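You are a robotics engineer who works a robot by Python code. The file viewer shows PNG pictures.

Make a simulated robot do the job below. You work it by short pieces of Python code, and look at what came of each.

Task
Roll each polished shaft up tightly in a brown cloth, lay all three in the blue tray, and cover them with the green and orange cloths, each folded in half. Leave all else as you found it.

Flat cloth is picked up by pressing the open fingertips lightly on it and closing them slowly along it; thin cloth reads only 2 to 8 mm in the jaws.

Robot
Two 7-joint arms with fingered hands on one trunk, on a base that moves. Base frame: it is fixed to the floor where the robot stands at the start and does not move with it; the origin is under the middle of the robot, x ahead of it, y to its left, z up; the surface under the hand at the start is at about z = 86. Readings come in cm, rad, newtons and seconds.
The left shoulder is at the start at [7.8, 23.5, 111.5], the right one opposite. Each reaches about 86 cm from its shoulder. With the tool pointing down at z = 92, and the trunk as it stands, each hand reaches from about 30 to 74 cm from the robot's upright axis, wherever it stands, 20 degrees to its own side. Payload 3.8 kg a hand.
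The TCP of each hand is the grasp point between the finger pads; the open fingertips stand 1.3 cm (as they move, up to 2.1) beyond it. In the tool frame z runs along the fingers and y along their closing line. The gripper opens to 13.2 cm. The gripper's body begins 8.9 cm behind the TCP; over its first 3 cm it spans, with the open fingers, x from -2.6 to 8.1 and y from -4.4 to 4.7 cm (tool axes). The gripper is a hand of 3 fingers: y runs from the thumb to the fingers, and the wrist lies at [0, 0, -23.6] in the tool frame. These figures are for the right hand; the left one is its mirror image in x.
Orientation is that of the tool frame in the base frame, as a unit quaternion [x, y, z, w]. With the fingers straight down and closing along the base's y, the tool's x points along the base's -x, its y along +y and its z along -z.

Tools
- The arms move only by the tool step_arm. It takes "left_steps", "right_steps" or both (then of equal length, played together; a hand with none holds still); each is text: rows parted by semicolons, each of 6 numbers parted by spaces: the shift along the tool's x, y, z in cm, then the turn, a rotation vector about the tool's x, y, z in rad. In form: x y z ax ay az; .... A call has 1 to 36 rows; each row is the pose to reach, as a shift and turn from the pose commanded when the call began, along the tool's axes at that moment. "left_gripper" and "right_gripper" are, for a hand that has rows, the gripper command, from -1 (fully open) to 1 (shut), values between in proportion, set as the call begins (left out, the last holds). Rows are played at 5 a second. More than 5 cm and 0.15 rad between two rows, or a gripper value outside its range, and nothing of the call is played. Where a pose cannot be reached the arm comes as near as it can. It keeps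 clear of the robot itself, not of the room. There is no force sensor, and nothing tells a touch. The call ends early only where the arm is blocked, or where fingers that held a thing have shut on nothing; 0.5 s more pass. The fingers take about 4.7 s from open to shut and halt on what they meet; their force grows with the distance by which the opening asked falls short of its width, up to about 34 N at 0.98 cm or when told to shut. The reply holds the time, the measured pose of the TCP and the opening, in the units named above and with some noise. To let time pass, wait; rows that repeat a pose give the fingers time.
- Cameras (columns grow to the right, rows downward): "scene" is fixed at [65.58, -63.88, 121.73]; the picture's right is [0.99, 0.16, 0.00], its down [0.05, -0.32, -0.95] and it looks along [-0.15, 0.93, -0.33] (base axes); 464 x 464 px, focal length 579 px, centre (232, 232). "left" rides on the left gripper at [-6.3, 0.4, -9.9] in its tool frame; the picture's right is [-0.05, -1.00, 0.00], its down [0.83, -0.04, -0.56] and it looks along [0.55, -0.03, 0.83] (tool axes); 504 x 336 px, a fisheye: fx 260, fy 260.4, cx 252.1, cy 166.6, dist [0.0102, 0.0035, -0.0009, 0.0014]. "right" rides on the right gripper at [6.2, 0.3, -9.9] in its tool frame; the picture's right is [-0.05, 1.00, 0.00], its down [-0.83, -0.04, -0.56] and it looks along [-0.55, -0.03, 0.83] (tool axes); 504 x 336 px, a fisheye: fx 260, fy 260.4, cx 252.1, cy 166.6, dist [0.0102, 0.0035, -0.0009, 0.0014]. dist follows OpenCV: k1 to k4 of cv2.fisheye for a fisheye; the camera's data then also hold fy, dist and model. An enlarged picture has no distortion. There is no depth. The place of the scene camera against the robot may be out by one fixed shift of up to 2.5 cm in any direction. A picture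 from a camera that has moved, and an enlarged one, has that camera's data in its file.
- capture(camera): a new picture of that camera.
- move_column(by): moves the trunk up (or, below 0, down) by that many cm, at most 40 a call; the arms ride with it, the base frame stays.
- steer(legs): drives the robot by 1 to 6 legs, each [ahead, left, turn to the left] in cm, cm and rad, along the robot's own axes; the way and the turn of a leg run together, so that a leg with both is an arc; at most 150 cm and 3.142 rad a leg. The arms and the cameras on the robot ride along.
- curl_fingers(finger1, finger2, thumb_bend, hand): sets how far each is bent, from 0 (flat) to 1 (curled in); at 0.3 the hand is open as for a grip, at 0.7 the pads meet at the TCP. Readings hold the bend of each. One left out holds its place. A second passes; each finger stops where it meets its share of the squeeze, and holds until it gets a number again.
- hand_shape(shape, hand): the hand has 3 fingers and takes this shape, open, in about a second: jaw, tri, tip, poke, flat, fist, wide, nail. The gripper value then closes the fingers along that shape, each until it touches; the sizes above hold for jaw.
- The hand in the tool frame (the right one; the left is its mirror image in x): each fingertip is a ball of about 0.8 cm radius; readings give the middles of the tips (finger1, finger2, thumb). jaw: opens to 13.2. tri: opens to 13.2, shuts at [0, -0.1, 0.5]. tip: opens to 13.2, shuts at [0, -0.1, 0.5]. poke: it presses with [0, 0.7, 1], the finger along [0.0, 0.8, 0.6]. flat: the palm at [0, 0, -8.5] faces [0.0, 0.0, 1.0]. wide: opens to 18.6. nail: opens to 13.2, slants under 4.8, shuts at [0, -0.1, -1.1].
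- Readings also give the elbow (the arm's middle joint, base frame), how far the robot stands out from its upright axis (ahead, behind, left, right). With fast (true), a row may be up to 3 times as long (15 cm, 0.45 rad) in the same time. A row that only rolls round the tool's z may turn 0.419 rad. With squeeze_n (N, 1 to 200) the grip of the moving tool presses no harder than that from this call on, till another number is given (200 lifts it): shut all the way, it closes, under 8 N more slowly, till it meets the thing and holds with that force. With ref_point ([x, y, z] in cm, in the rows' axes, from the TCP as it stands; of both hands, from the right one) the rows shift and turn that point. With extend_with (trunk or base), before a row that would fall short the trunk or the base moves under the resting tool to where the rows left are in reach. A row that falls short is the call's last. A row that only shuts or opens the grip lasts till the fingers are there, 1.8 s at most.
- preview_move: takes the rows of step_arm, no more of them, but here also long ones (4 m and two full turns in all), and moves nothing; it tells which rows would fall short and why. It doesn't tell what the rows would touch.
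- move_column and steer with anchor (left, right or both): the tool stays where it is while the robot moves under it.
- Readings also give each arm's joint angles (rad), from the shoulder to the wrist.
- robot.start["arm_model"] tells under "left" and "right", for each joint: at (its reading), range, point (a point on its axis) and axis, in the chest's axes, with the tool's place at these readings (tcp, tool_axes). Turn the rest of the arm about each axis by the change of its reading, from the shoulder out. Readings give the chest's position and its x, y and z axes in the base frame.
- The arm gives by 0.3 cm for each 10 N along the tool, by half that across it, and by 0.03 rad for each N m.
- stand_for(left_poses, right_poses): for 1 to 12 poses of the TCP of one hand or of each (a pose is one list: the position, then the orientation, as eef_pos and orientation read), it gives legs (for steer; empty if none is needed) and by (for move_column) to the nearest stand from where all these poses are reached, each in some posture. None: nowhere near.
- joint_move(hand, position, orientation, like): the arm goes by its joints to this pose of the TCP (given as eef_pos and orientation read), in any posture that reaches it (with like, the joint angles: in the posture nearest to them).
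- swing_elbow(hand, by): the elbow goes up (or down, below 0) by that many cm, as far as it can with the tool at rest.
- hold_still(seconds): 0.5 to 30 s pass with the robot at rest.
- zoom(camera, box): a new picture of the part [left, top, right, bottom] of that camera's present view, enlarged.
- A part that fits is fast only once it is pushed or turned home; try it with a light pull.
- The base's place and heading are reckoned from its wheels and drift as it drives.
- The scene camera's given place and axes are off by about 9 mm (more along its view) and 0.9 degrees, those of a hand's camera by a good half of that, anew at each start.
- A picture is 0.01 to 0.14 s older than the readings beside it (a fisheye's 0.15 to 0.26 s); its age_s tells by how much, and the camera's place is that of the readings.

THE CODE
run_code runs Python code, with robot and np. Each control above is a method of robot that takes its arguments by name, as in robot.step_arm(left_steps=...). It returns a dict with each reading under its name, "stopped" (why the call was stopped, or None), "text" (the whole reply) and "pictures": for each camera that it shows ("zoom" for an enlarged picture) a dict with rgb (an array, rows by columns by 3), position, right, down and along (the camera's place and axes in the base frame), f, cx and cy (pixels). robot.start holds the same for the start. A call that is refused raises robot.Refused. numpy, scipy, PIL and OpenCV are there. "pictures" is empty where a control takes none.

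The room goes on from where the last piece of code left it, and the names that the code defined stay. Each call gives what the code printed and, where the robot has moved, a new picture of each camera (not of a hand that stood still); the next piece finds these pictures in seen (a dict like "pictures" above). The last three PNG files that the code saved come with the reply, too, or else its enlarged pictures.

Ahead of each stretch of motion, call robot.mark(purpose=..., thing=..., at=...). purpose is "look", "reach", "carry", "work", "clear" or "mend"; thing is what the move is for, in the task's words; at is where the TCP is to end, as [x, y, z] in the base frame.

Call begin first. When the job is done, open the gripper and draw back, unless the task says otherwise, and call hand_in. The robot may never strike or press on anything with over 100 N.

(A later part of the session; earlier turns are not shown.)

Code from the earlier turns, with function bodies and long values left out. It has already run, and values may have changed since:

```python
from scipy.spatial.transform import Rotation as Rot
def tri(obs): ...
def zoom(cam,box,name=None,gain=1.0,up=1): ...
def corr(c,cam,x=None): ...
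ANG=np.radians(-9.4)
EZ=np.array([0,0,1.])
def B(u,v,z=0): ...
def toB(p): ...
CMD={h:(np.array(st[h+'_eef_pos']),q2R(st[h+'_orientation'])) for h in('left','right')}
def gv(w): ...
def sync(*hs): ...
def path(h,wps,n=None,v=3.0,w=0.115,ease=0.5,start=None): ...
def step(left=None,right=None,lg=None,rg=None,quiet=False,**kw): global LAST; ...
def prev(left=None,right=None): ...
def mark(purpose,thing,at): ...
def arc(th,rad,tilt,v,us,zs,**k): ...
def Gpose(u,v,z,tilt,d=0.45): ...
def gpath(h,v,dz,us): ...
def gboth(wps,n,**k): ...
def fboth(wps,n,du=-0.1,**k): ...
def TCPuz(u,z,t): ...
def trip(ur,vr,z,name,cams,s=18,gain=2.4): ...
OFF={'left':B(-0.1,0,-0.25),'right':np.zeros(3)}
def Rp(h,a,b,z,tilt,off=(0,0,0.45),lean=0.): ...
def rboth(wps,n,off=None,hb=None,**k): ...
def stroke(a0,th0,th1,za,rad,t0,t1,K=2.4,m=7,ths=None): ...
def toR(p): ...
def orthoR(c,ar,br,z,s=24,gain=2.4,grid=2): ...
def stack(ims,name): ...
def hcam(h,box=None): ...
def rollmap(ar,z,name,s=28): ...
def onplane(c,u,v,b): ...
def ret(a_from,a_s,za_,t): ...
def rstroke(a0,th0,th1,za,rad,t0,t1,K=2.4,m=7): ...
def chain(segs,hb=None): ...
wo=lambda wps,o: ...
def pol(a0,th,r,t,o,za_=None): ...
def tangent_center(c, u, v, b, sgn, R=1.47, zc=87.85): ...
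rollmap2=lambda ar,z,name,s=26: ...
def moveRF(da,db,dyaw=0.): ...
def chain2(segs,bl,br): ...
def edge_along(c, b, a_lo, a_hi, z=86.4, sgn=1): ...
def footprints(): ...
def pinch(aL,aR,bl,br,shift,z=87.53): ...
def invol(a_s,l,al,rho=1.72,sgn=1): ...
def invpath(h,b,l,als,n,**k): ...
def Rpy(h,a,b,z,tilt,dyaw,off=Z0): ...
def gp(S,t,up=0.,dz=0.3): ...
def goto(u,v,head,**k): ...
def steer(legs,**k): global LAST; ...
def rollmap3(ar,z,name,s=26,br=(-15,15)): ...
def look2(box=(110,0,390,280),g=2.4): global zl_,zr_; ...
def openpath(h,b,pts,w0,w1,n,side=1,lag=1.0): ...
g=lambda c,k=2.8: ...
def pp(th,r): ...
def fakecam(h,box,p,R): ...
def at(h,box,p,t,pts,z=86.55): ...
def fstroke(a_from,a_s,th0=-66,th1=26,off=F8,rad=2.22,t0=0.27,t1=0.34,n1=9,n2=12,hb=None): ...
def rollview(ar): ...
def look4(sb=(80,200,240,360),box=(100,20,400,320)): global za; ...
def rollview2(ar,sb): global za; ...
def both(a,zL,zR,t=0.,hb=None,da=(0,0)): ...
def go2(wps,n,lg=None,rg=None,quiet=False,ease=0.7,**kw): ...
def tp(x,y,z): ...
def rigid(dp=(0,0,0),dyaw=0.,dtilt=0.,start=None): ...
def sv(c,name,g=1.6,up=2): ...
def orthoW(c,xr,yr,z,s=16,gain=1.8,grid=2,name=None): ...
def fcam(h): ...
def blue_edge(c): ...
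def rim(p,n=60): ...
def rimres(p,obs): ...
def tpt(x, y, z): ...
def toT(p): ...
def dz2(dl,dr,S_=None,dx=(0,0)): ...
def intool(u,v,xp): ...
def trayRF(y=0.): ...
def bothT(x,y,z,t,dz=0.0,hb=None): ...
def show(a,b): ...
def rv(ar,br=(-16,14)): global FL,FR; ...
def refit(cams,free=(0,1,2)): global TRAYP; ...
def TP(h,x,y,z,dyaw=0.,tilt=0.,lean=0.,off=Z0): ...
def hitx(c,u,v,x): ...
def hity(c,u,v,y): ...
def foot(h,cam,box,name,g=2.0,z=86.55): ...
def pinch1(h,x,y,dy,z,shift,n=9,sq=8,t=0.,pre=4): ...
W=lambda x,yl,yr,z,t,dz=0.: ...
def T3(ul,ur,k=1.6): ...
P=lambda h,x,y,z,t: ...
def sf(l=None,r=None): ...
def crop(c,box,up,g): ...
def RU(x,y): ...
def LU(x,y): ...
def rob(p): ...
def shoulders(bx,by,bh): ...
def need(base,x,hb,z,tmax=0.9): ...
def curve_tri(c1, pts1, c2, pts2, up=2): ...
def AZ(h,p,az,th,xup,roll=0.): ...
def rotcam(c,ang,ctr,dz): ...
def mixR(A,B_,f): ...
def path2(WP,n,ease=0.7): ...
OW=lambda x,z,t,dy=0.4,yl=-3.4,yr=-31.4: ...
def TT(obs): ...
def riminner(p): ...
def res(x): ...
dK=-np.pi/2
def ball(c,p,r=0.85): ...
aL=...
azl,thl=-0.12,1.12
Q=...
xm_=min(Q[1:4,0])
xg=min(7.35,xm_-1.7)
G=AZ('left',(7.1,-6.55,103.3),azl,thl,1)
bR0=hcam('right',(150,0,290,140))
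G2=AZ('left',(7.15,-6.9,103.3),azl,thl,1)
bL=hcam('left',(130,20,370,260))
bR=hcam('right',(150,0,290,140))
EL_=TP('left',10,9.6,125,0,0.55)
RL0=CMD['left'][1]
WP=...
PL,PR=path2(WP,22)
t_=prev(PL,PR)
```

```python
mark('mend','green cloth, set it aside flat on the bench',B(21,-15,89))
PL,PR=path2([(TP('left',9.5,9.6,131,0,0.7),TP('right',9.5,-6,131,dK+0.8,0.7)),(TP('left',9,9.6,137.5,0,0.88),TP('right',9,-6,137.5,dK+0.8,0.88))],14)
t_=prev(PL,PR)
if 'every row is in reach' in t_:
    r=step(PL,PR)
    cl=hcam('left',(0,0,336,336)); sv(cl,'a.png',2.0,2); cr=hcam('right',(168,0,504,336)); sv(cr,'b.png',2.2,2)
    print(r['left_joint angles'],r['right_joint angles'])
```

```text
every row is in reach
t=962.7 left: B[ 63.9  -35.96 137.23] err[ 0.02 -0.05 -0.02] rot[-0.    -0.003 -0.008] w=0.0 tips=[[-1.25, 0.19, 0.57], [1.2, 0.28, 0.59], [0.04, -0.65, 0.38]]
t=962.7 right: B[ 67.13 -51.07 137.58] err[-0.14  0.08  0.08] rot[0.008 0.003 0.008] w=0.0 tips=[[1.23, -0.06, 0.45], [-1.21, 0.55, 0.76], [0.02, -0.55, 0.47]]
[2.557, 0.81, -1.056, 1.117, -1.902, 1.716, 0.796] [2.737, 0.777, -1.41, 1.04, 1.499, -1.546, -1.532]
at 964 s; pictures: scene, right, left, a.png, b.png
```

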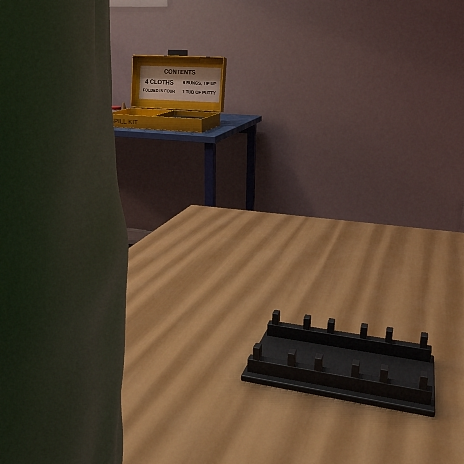

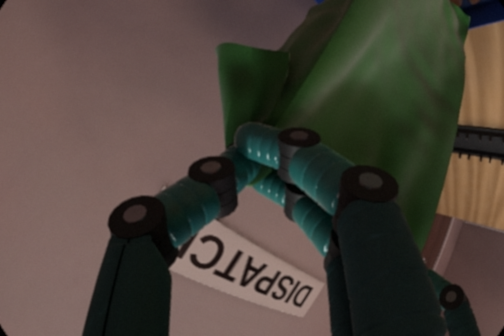

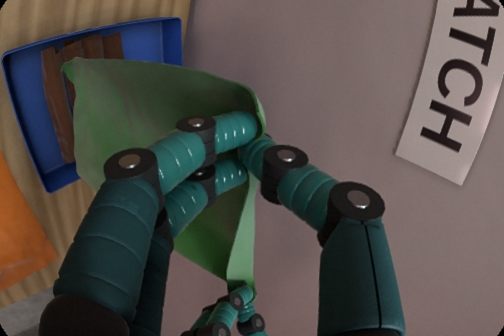

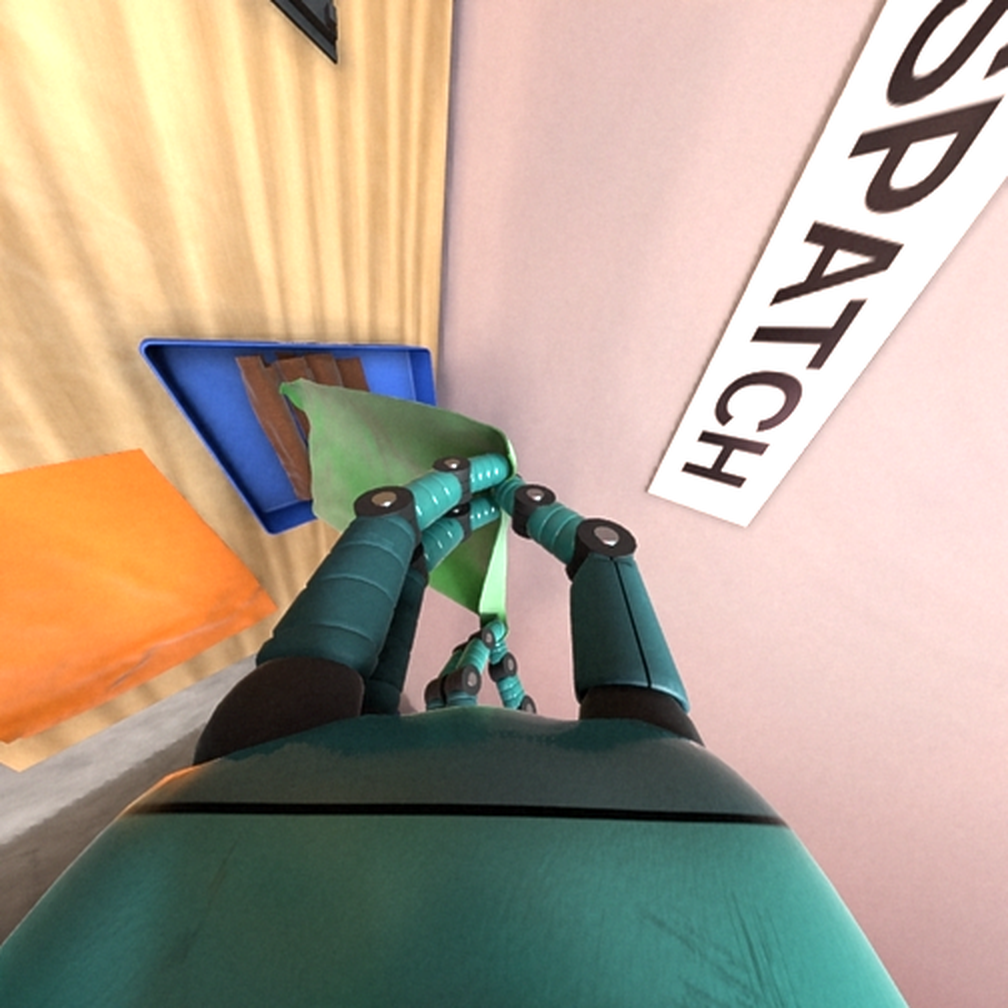

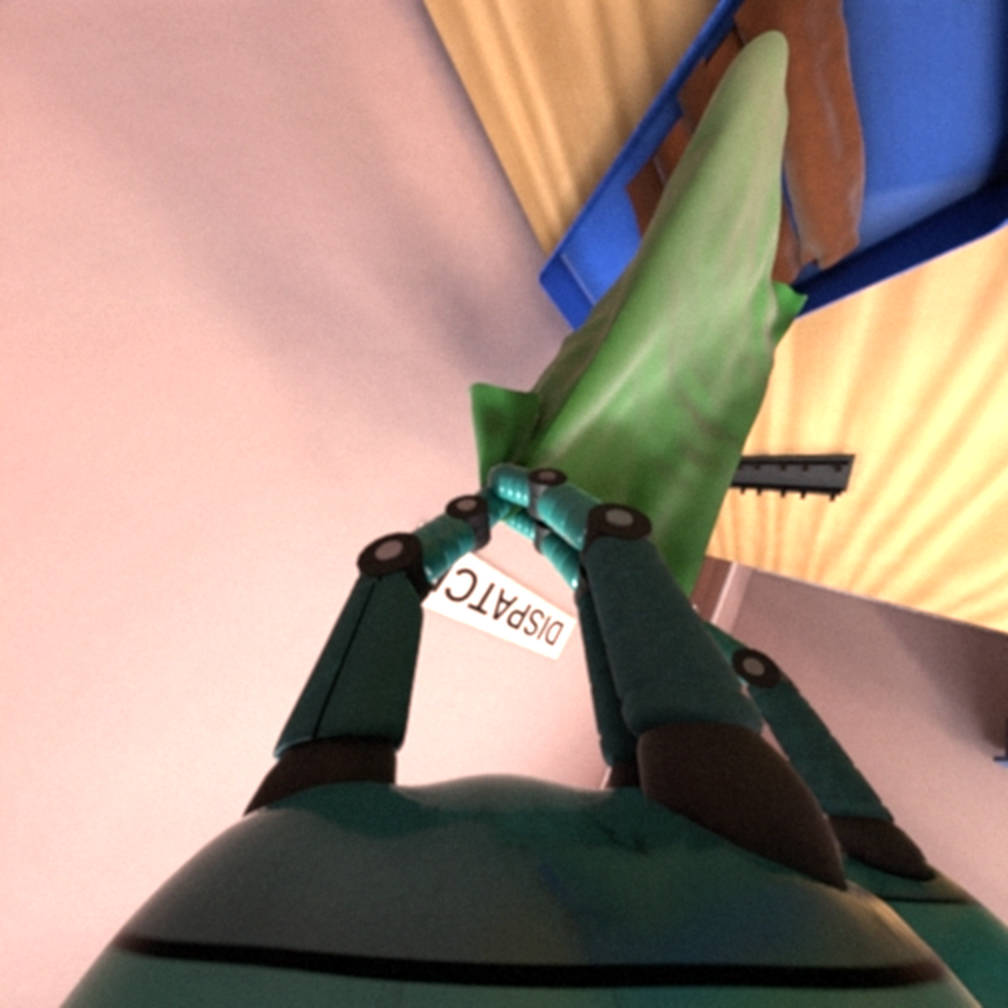

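```python
leg=goto(-9.5,-16.5,ANG); print(leg)
r=steer([leg])
def BP(h,u,v,z,dyaw=0.,tilt=0.,lean=0.):
    """pose in the bench frame"""
    R=Rot.from_rotvec(ANG*EZ).as_matrix()@Rot.from_rotvec([lean,0,0]).as_matrix()@Rot.from_rotvec([0,-tilt,0]).as_matrix()@Rot.from_rotvec((np.pi/2+dyaw)*EZ).as_matrix()@np.diag([-1.,1,-1])
    return B(u,v,z)+OFF[h],R
PL,PR=path2([(BP('left',53,-5.2,130,0,0.62),BP('right',53,-21,130,-2.1,0.62))],14,ease=0.9)
t_=prev(PL,PR)
if 'every row is in reach' in t_:
    r=step(PL,PR)
    cl=hcam('left',(60,0,340,280)); sv(cl,'a.png',2.0,2); cr=hcam('right',(84,0,420,336)); sv(cr,'b.png',2.2,2)
    S=corr(robot.capture(camera='scene')['pictures']['scene'],'scene'); sv(S,'c.png',1.8,2)
```

```text
[-9.878195081968247, 43.14255648332847, -0.20706094968746697]
None [-11.58, -15.2, -0.146] [ -8.94 -16.89   0.  ]
left [ 53.02  -6.51 137.24]
right [ 53.24 -21.98 137.52]
every row is in reach
t=971.8 left: B[ 52.83  -5.22 129.75] err[-0.07 -0.02  0.  ] rot[-0.003  0.001 -0.002] w=0.0 tips=[[-1.25, 0.19, 0.57], [1.2, 0.28, 0.59], [0.04, -0.65, 0.38]]
t=971.8 right: B[ 52.92 -20.91 130.01] err[-0.08  0.09  0.01] rot[ 0.     0.002 -0.001] w=0.0 tips=[[1.27, 0.08, 0.42], [-1.24, 0.67, 0.79], [-0.08, -0.43, 0.46]]
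at 974 s; pictures: scene, right, left, a.png, b.png, c.png
```

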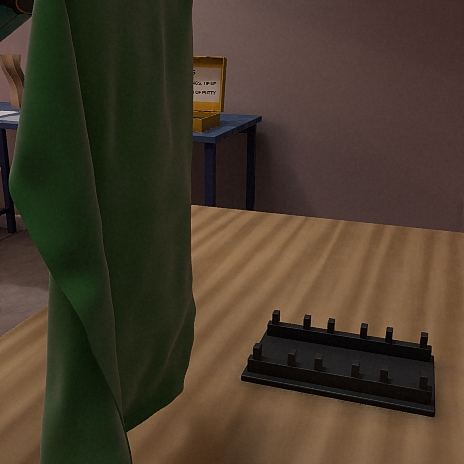

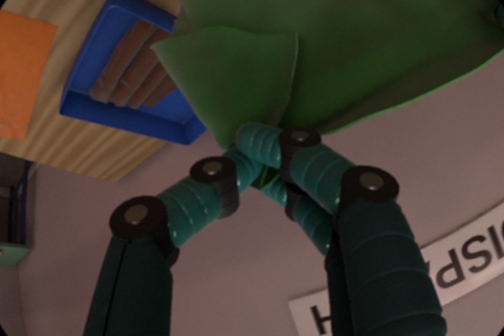

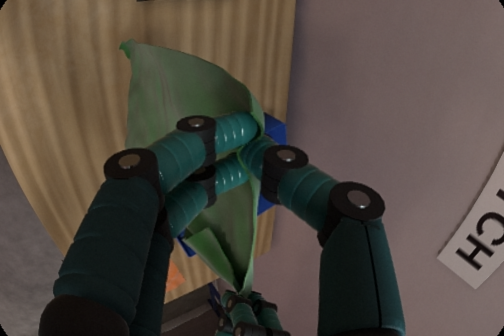

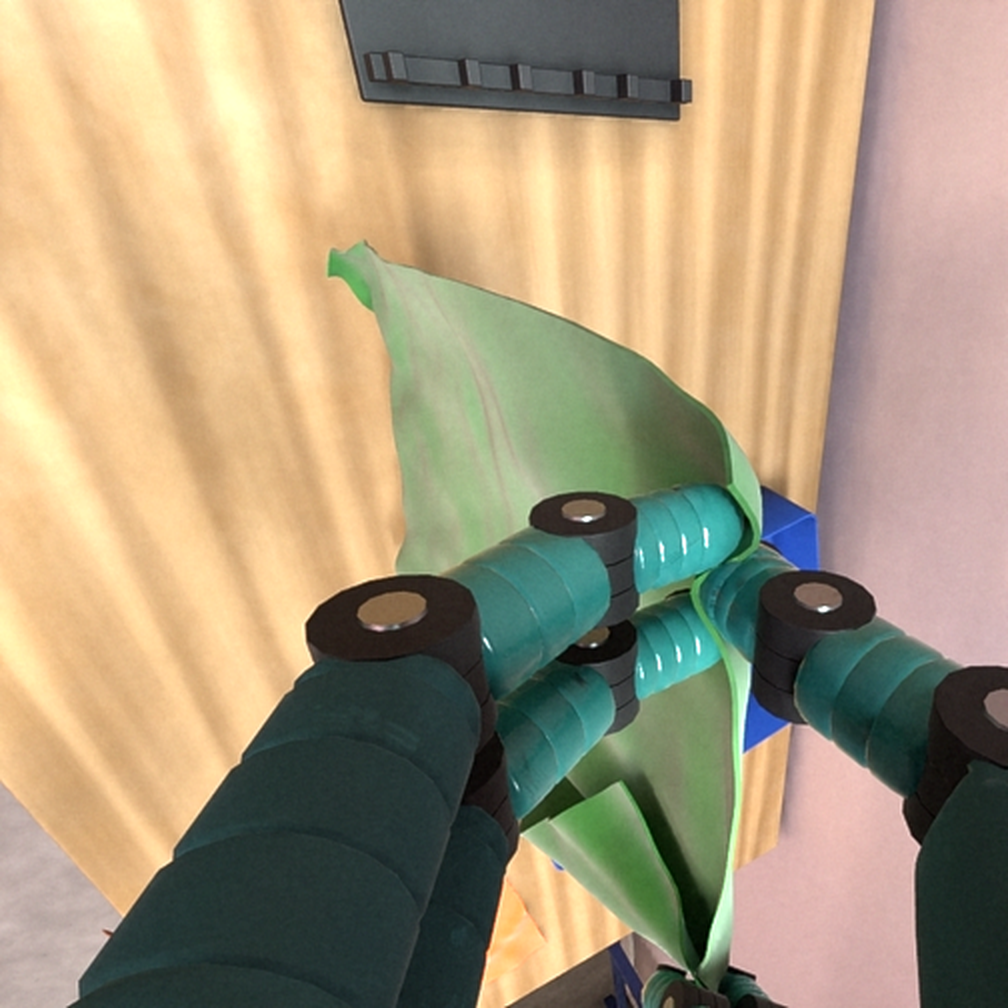

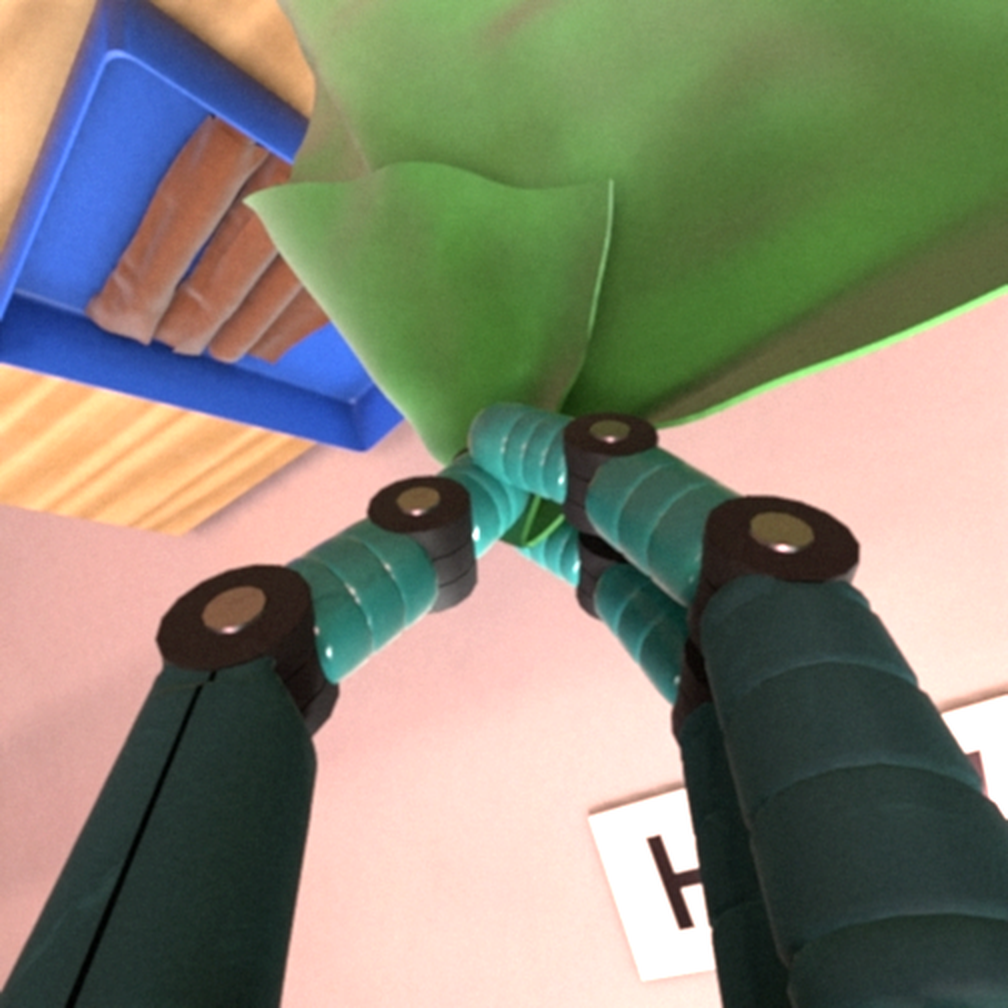

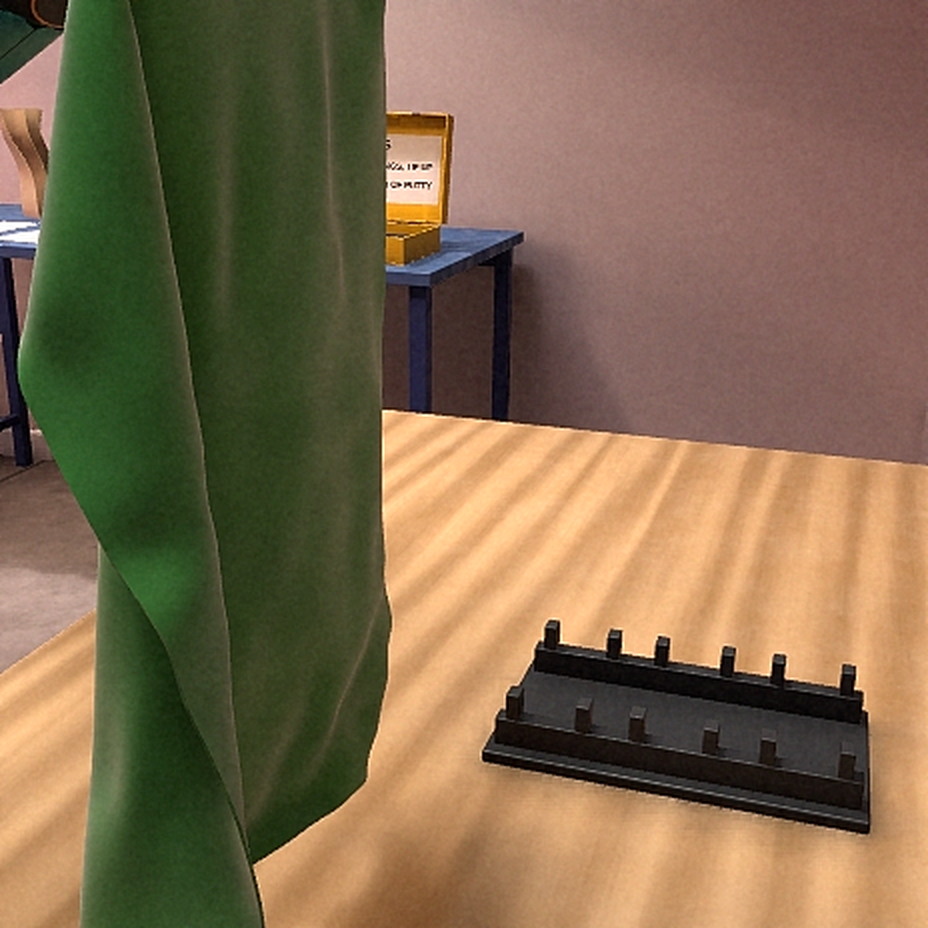

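```python
def AB(h,p,az,th,xup):
    """as AZ, in the bench frame"""
    Ry=Rot.from_rotvec(ANG*EZ).as_matrix()
    z=np.array([np.sin(th)*np.cos(az),np.sin(th)*np.sin(az),-np.cos(th)]); x=xup*np.array([np.cos(th)*np.cos(az),np.cos(th)*np.sin(az),np.sin(th)])
    return B(*p)+OFF[h],Ry@np.stack([x,np.cross(z,x),z],1)
mark('mend','green cloth, its right corner',B(50,-10,107))
PL1,PR1=path2([(BP('left',53,-7.5,131,0,0.62),BP('right',52.5,-20,126,-2.0,0.7))],6,ease=0.6)
ER_=AB('right',(42,-19.5,109),0.7,1.12,-1)
st_=dict(CMD); 
PR2=path('right',[BP('right',48,-23,120,-1.6,0.8,0.25),ER_],n=16,ease=0.8,start=PR1[-1])
PL2=path('left',[AB('left',(53,-8.5,132),0.6,0.68,-1)],n=16,ease=0.8,start=PL1[-1])
t_=prev(PL1+PL2+[PL2[-1]],PR1+PR2+[AB('right',(51,-10,108),0.7,1.15,-1)])
if 'every row is in reach' in t_:
    r=step(PL1,PR1,rg=gv(4),quiet=True)
    r=step(PL2,PR2)
    robot.hold_still(seconds=0.7)
    cl=hcam('left',(84,0,420,336)); sv(cl,'a.png',2.0,2); cr=hcam('right',(84,0,420,336)); sv(cr,'b.png',2.2,2)
    S=corr(robot.capture(camera='scene')['pictures']['scene'],'scene'); sv(S,'c.png',1.8,2)
```

```text
every row is in reach
t=979.5 left: B[ 52.87  -8.36 131.69] err[-0.03  0.14 -0.06] rot[-0.002  0.003  0.002] w=0.0 tips=[[-1.25, 0.19, 0.57], [1.2, 0.28, 0.59], [0.04, -0.65, 0.38]]
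t=979.5 right: B[ 42.05 -19.47 109.01] err[0.05 0.03 0.01] rot[-0.001 -0.002  0.   ] w=3.9 tips=[[1.23, 2.77, 0.46], [-1.16, 2.84, 0.58], [-0.04, -3.02, 0.39]]
at 981 s; pictures: scene, right, left, a.png, b.png, c.png
```

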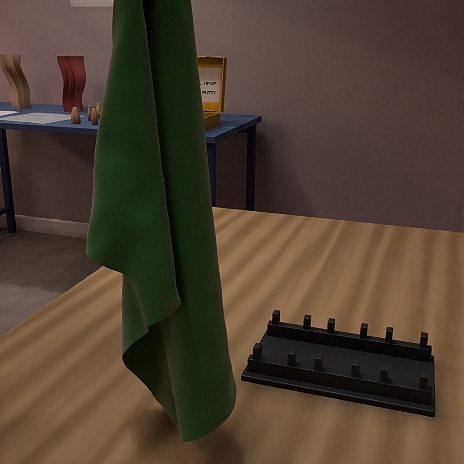

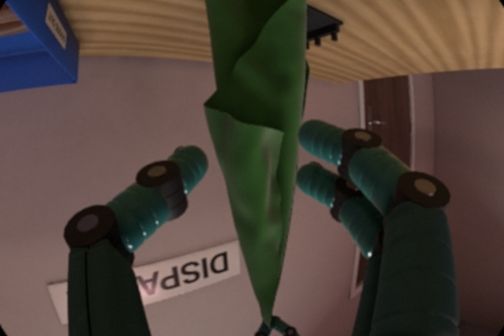

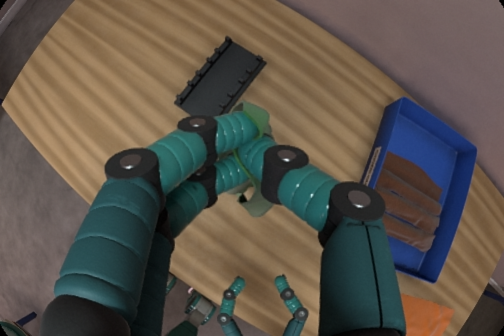

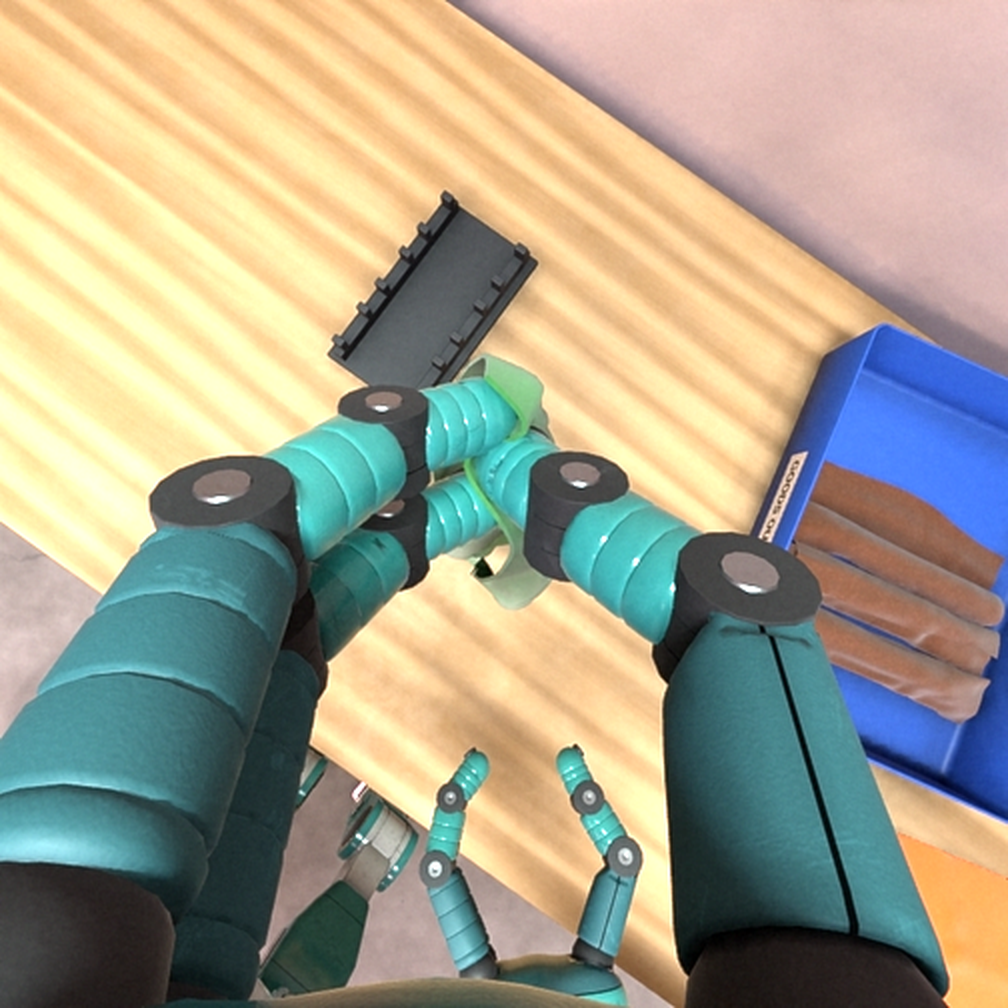

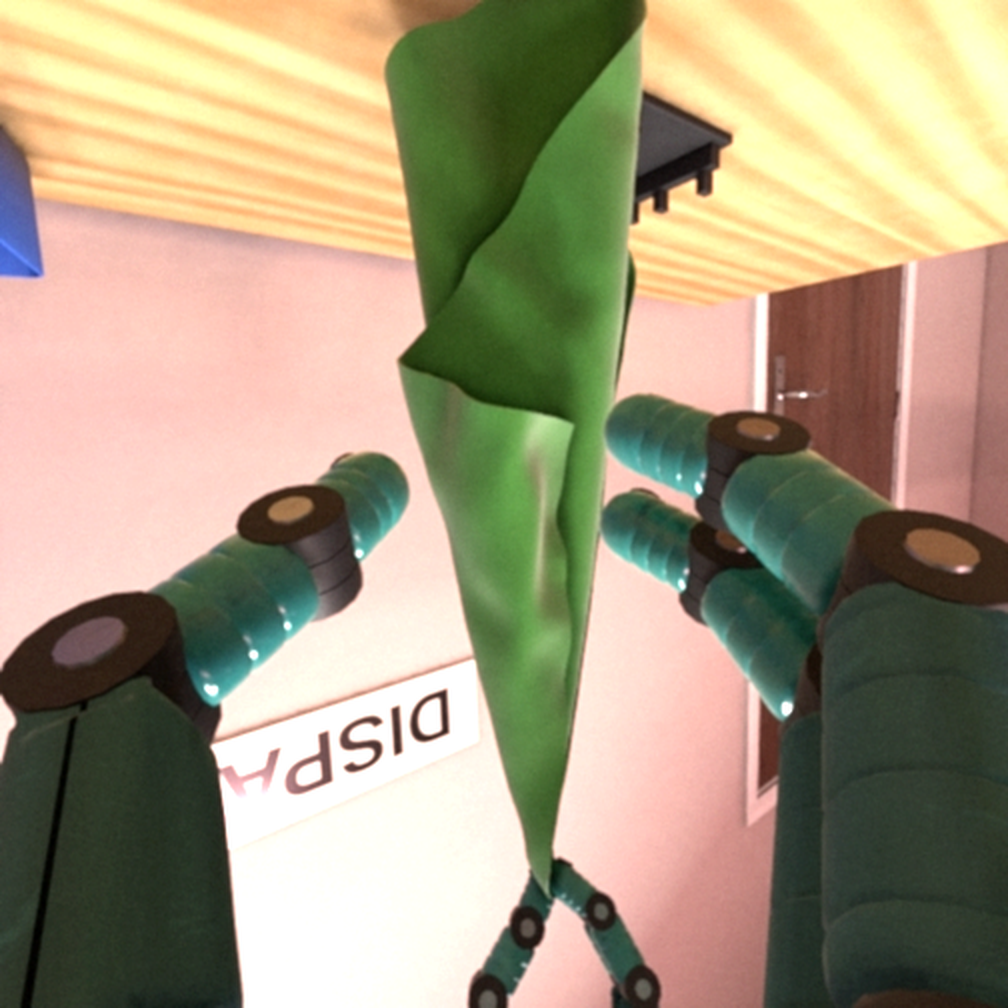

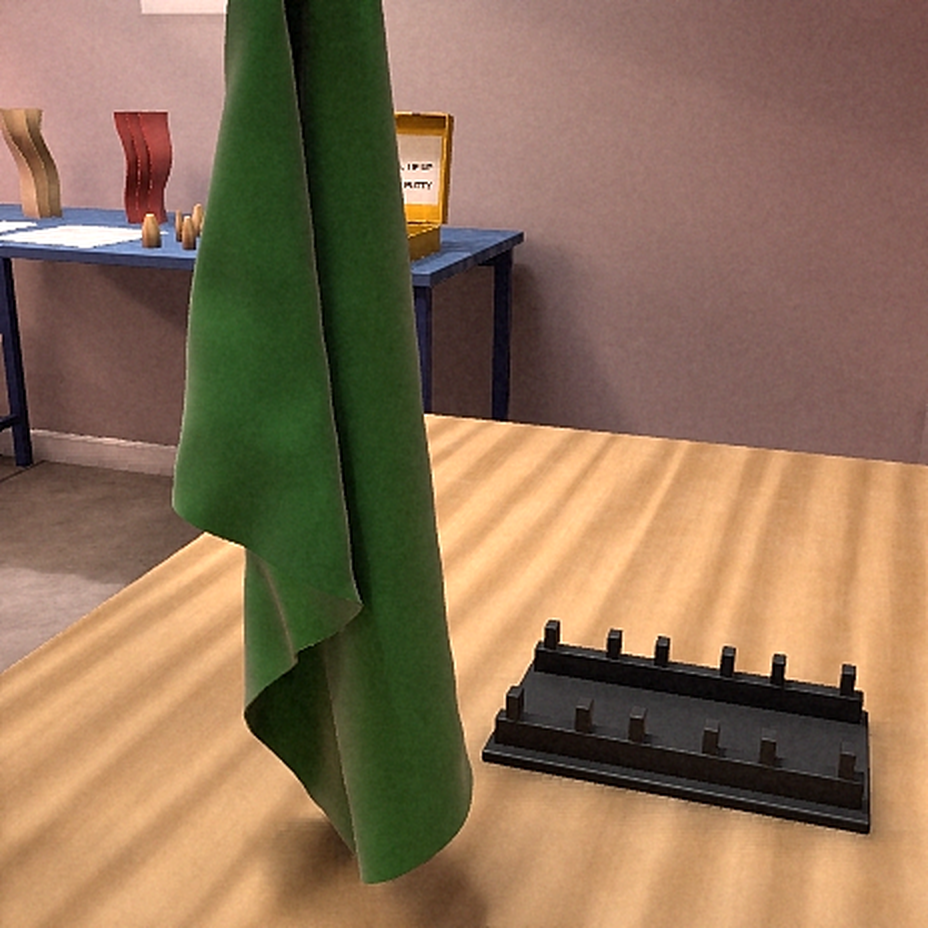

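```python
g1=hcam('right',(190,80,310,200)); sv(g1,'a.png',2.2,1.6)
g2=hcam('left',(215,170,295,230)); sv(g2,'b.png',1.8,1.6)
g3=corr(zoom('scene',(70,220,200,350)),'scene'); sv(g3,'c.png',2.6,1.8)
def TB(obs):
    p,e=tri([(c,u/k,v/k) for c,u,v,k in obs]); return toB(p).round(2),np.round(e,2)
print('fold',TB([(cr,400,362,2),(S,361,606,2)]))
print('corner?',TB([(cr,573,423,2),(S,175,507,2)]),TB([(cr,573,423,2),(cl,490,590,2)]))
print('apex',TB([(cr,535,415,2),(S,175,507,2)]),TB([(cr,535,415,2),(cl,515,608,2)]))
```

```text
fold (array([ 57.57, -13.62, 103.92]), array([0.62, 0.62]))
corner? (array([ 48.03, -11.91, 106.65]), array([1., 1.])) (array([ 49.  , -11.14, 107.59]), array([0.5, 0.5]))
apex (array([ 48.75, -12.91, 106.69]), array([0.61, 0.61])) (array([ 49.03, -13.09, 107.28]), array([0.53, 0.53]))
at 981 s; pictures: a.png, b.png, c.png
```

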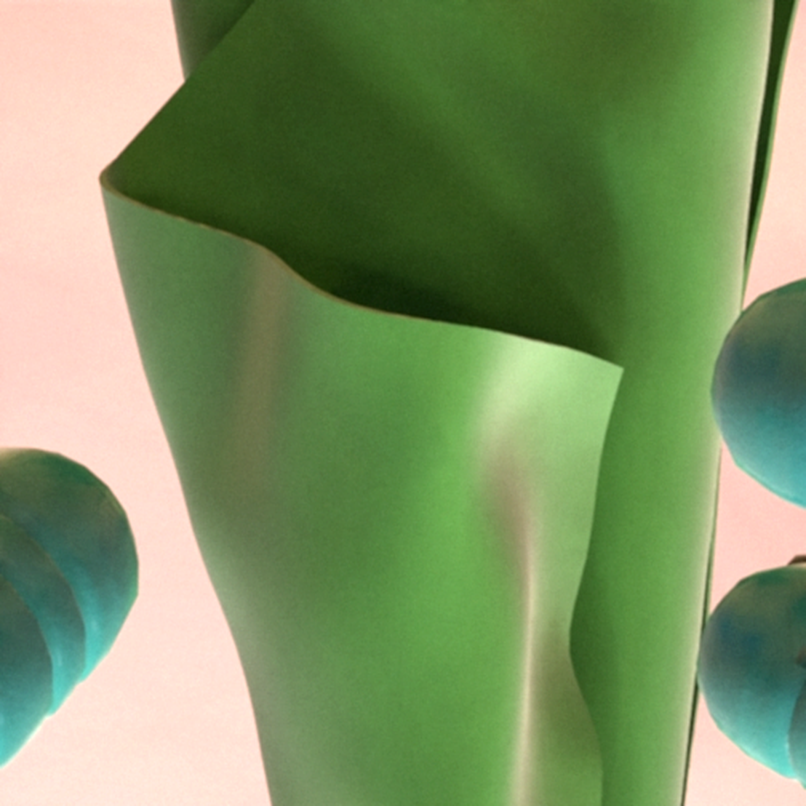

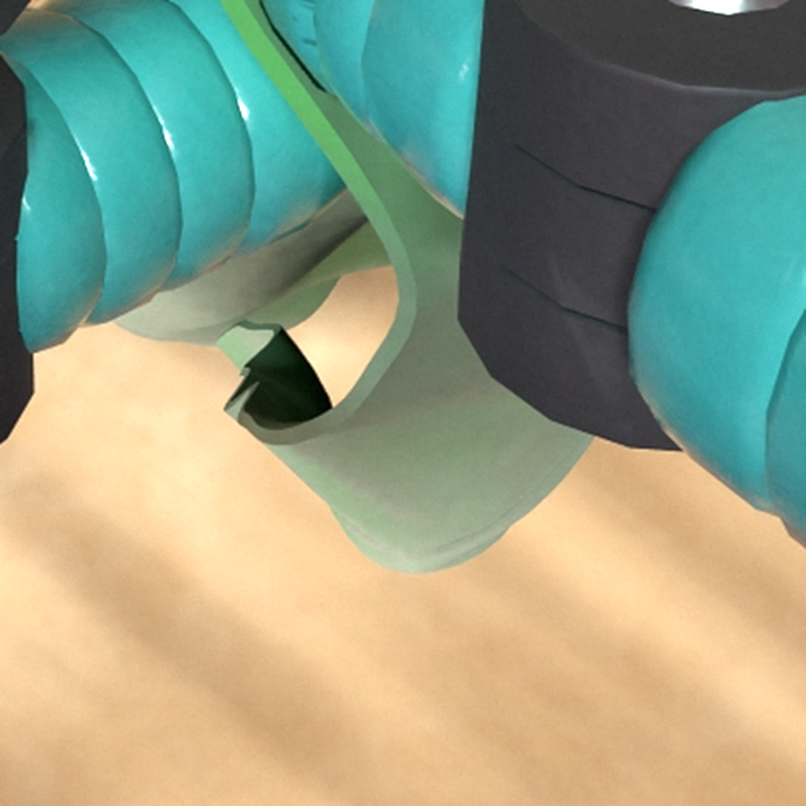

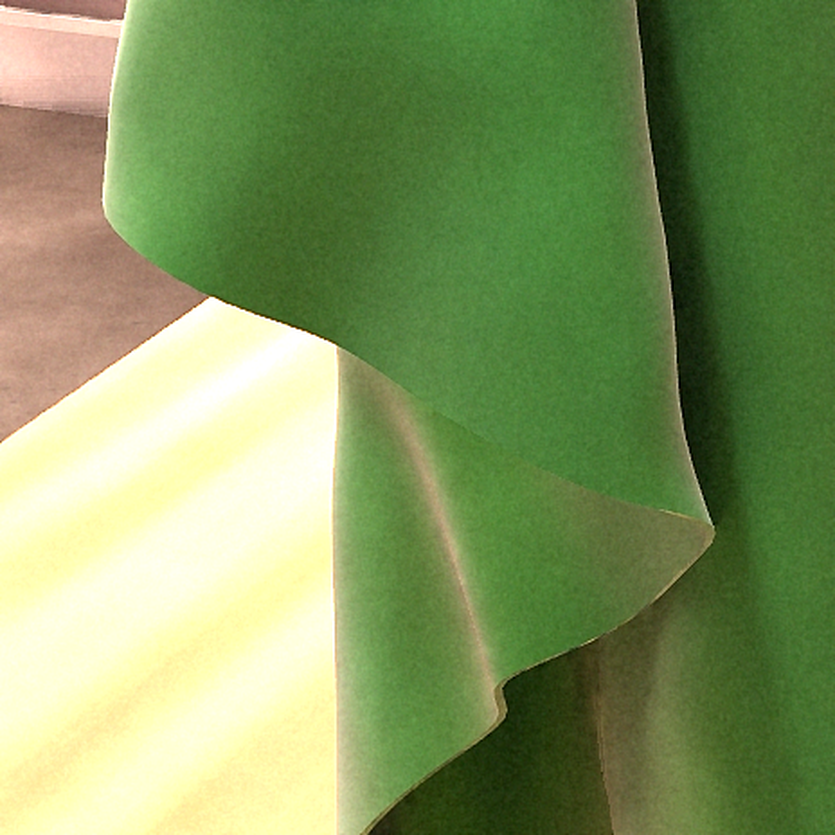

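```python
PL=path('left',[AB('left',(53,-8.5,132),1.35,0.7,-1)],n=11,ease=1)
PR=path('right',[AB('right',(45.5,-13.5,112.5),0.05,1.12,-1)],n=11,ease=1)
t_=prev(PL+[PL[-1]],PR+[AB('right',(53.5,-13,110.5),0.0,1.15,-1)])
if 'every row is in reach' in t_:
    r=step(PL,PR,rg=gv(3.6))
    robot.hold_still(seconds=0.8)
    g2=hcam('left',(200,130,320,250)); sv(g2,'a.png',1.8,1.8); g1=hcam('right',(130,20,370,260)); sv(g1,'b.png',2.2,2)
    g3=corr(zoom('scene',(60,190,240,370)),'scene'); sv(g3,'c.png',2.4,1.8)
```

```text
left hand would fall short: row 4, 5, 6, 7, 8, 9, 10, 11, 12 (row 4: the arm is stretched; short by 0.2 cm and 0.122 rad; no clear posture reaches the last pose from here; it does with the base 14.1 cm ahead and -14.1 to the left; with extend_with the robot looks for a place from which the rows are in reach)
at 981 s; pictures: scene
```

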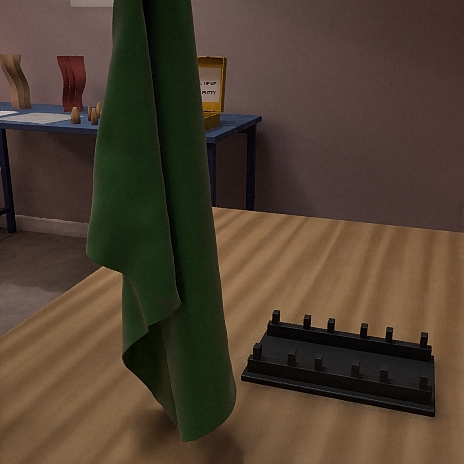

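```python
for (u,v,a) in((48,-5,1.1),(47,-5,1.25),(49,-6,1.0)):
    print(u,v,a); prev(path('left',[AB('left',(u,v,132),a,0.7,-1)],n=9,ease=1))
for (u,v,a) in((48,-10,0.0),(48,-10,-0.2),(48,-10,0.2)):
    print('R',u,v,a); prev(None,path('right',[AB('right',(u-6,v,113),a,1.05,-1),AB('right',(u,v,110.5),a,1.05,-1)],n=12,ease=0.5))
```

```text
48 -5 1.1
every row is in reach
47 -5 1.25
left hand would fall short: row 6, 7, 8, 9 (row 6: joint 6 at its end (1 is at the shoulder); short by 1.0 cm and 0.105 rad; the last pose is in reach with the trunk moved by 5.0 cm; with extend_with the robot looks for a place from which the rows are in reach)
49 -6 1.0
every row is in reach
R 48 -10 0.0
every row is in reach
R 48 -10 -0.2
every row is in reach
R 48 -10 0.2
every row is in reach
at 981 s; pictures: scene
```

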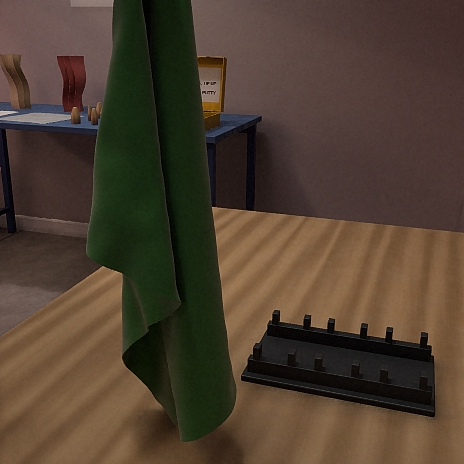

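```python
PL=path('left',[AB('left',(48.5,-5.3,132),1.08,0.7,-1)],n=12,ease=1)
PR=path('right',[AB('right',(40,-14,111.5),0.25,1.07,-1),AB('right',(41.5,-9.2,113),-0.2,1.05,-1)],n=12,ease=0.8)
t_=prev(PL+[PL[-1]],PR+[AB('right',(48,-10,110.5),-0.2,1.05,-1)])
if 'every row is in reach' in t_:
    r=step(PL,PR,rg=gv(3.8))
    robot.hold_still(seconds=0.8)
    g2=hcam('left',(200,130,320,250)); sv(g2,'a.png',1.8,1.8); g1=hcam('right',(130,20,370,260)); sv(g1,'b.png',2.2,2)
    g3=corr(zoom('scene',(0,170,180,350)),'scene'); sv(g3,'c.png',2.4,1.8)
```

```text
every row is in reach
STOPPED: stopped in row 11 (left hand): the arm was blocked (arm near the other arm); the commanded pose is now the measured one
t=983.6 left: B[ 49.22  -5.82 131.69] err[ 0.82 -0.52 -0.06] rot[-0.002  0.003 -0.085] w=0.0 tips=[[-1.25, 0.19, 0.57], [1.18, 0.31, 0.48], [0.04, -0.65, 0.38]]
t=983.6 right: B[ 40.48 -10.9  112.52] err[-1.02 -1.7  -0.48] rot[ 0.003 -0.01   0.172] w=3.69 tips=[[1.19, 2.66, 0.54], [-1.22, 2.68, 0.54], [-0.01, -2.86, 0.39]]
t: 983.6
left_eef_pos: [47.61, -13.78, 131.69]
left_orientation: [-0.379, 0.86, 0.138, 0.312]
left_grip_width: 0.0
left_shape: jaw
left_bend: [0.72, 0.72, 0.7]
left_fingertips: [[-1.25, 0.19, 0.57], [1.18, 0.31, 0.48], [0.04, -0.65, 0.38]]
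left_joint angles: [2.759, 0.29, -1.794, 0.307, -1.583, 2.023, -0.297]
left_elbow: [19.19, -8.09, 133.0]
right_eef_pos: [38.16, -17.37, 112.52]
right_orientation: [0.084, 0.859, -0.046, 0.503]
right_grip_width: 3.69
right_shape: jaw
right_bend: [0.59, 0.58, 0.59]
right_fingertips: [[1.19, 2.66, 0.54], [-1.22, 2.68, 0.54], [-0.01, -2.86, 0.39]]
right_joint angles: [2.47, 0.625, -1.412, 2.019, 1.073, -1.761, 0.356]
right_elbow: [19.91, -42.98, 128.7]
left joints allow a turn about the tool's z of: [2.618, -3.316]
right joints allow a turn about the tool's z of: [2.793, -3.491]
trunk travel left (down, up): [-40.4, 7.7]
robot x, y, heading: [-11.58, -15.18, -0.146]
stands out: [62.0, 28.0, 30.0, 31.0]
chest position: [-8.66, -15.42, 110.51]
chest axes: [[0.9083, -0.1369, -0.3954], [0.1491, 0.9888, 0.0002], [0.3909, -0.0592, 0.9185]]
stopped in row 11 (left hand): the arm was blocked (arm near the other arm); the commanded pose is now the measured one
Traceback (most recent call last):
  File "code299", line 5, in <module>
    r=step(PL,PR,rg=gv(3.8))
  File "code10", line 42, in step
    if r.get('stopped'): print(r['text']); raise RuntimeError('stopped')
                                           ^^^^^^^^^^^^^^^^^^^^^^^^^^^^^
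RuntimeError: stopped
at 984 s; pictures: scene, right, left
```

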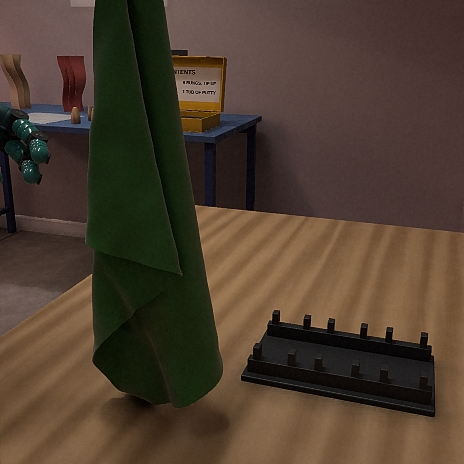

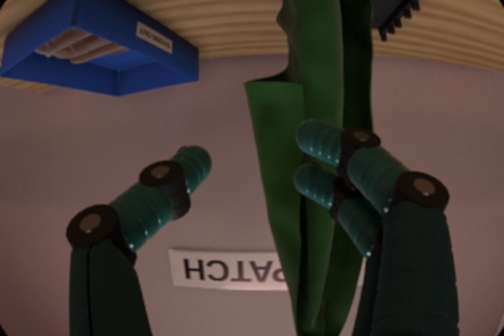

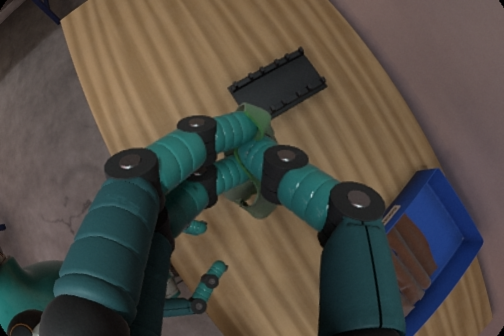

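```python
sync()
robot.hold_still(seconds=0.5)
g2=hcam('left',(205,165,305,245)); sv(g2,'a.png',1.8,1.8); g1=hcam('right',(190,30,370,210)); sv(g1,'b.png',2.4,2)
g3=corr(zoom('scene',(50,180,200,330)),'scene'); sv(g3,'c.png',2.4,1.8)
```

```text
at 987 s; pictures: scene, a.png, b.png, c.png
```

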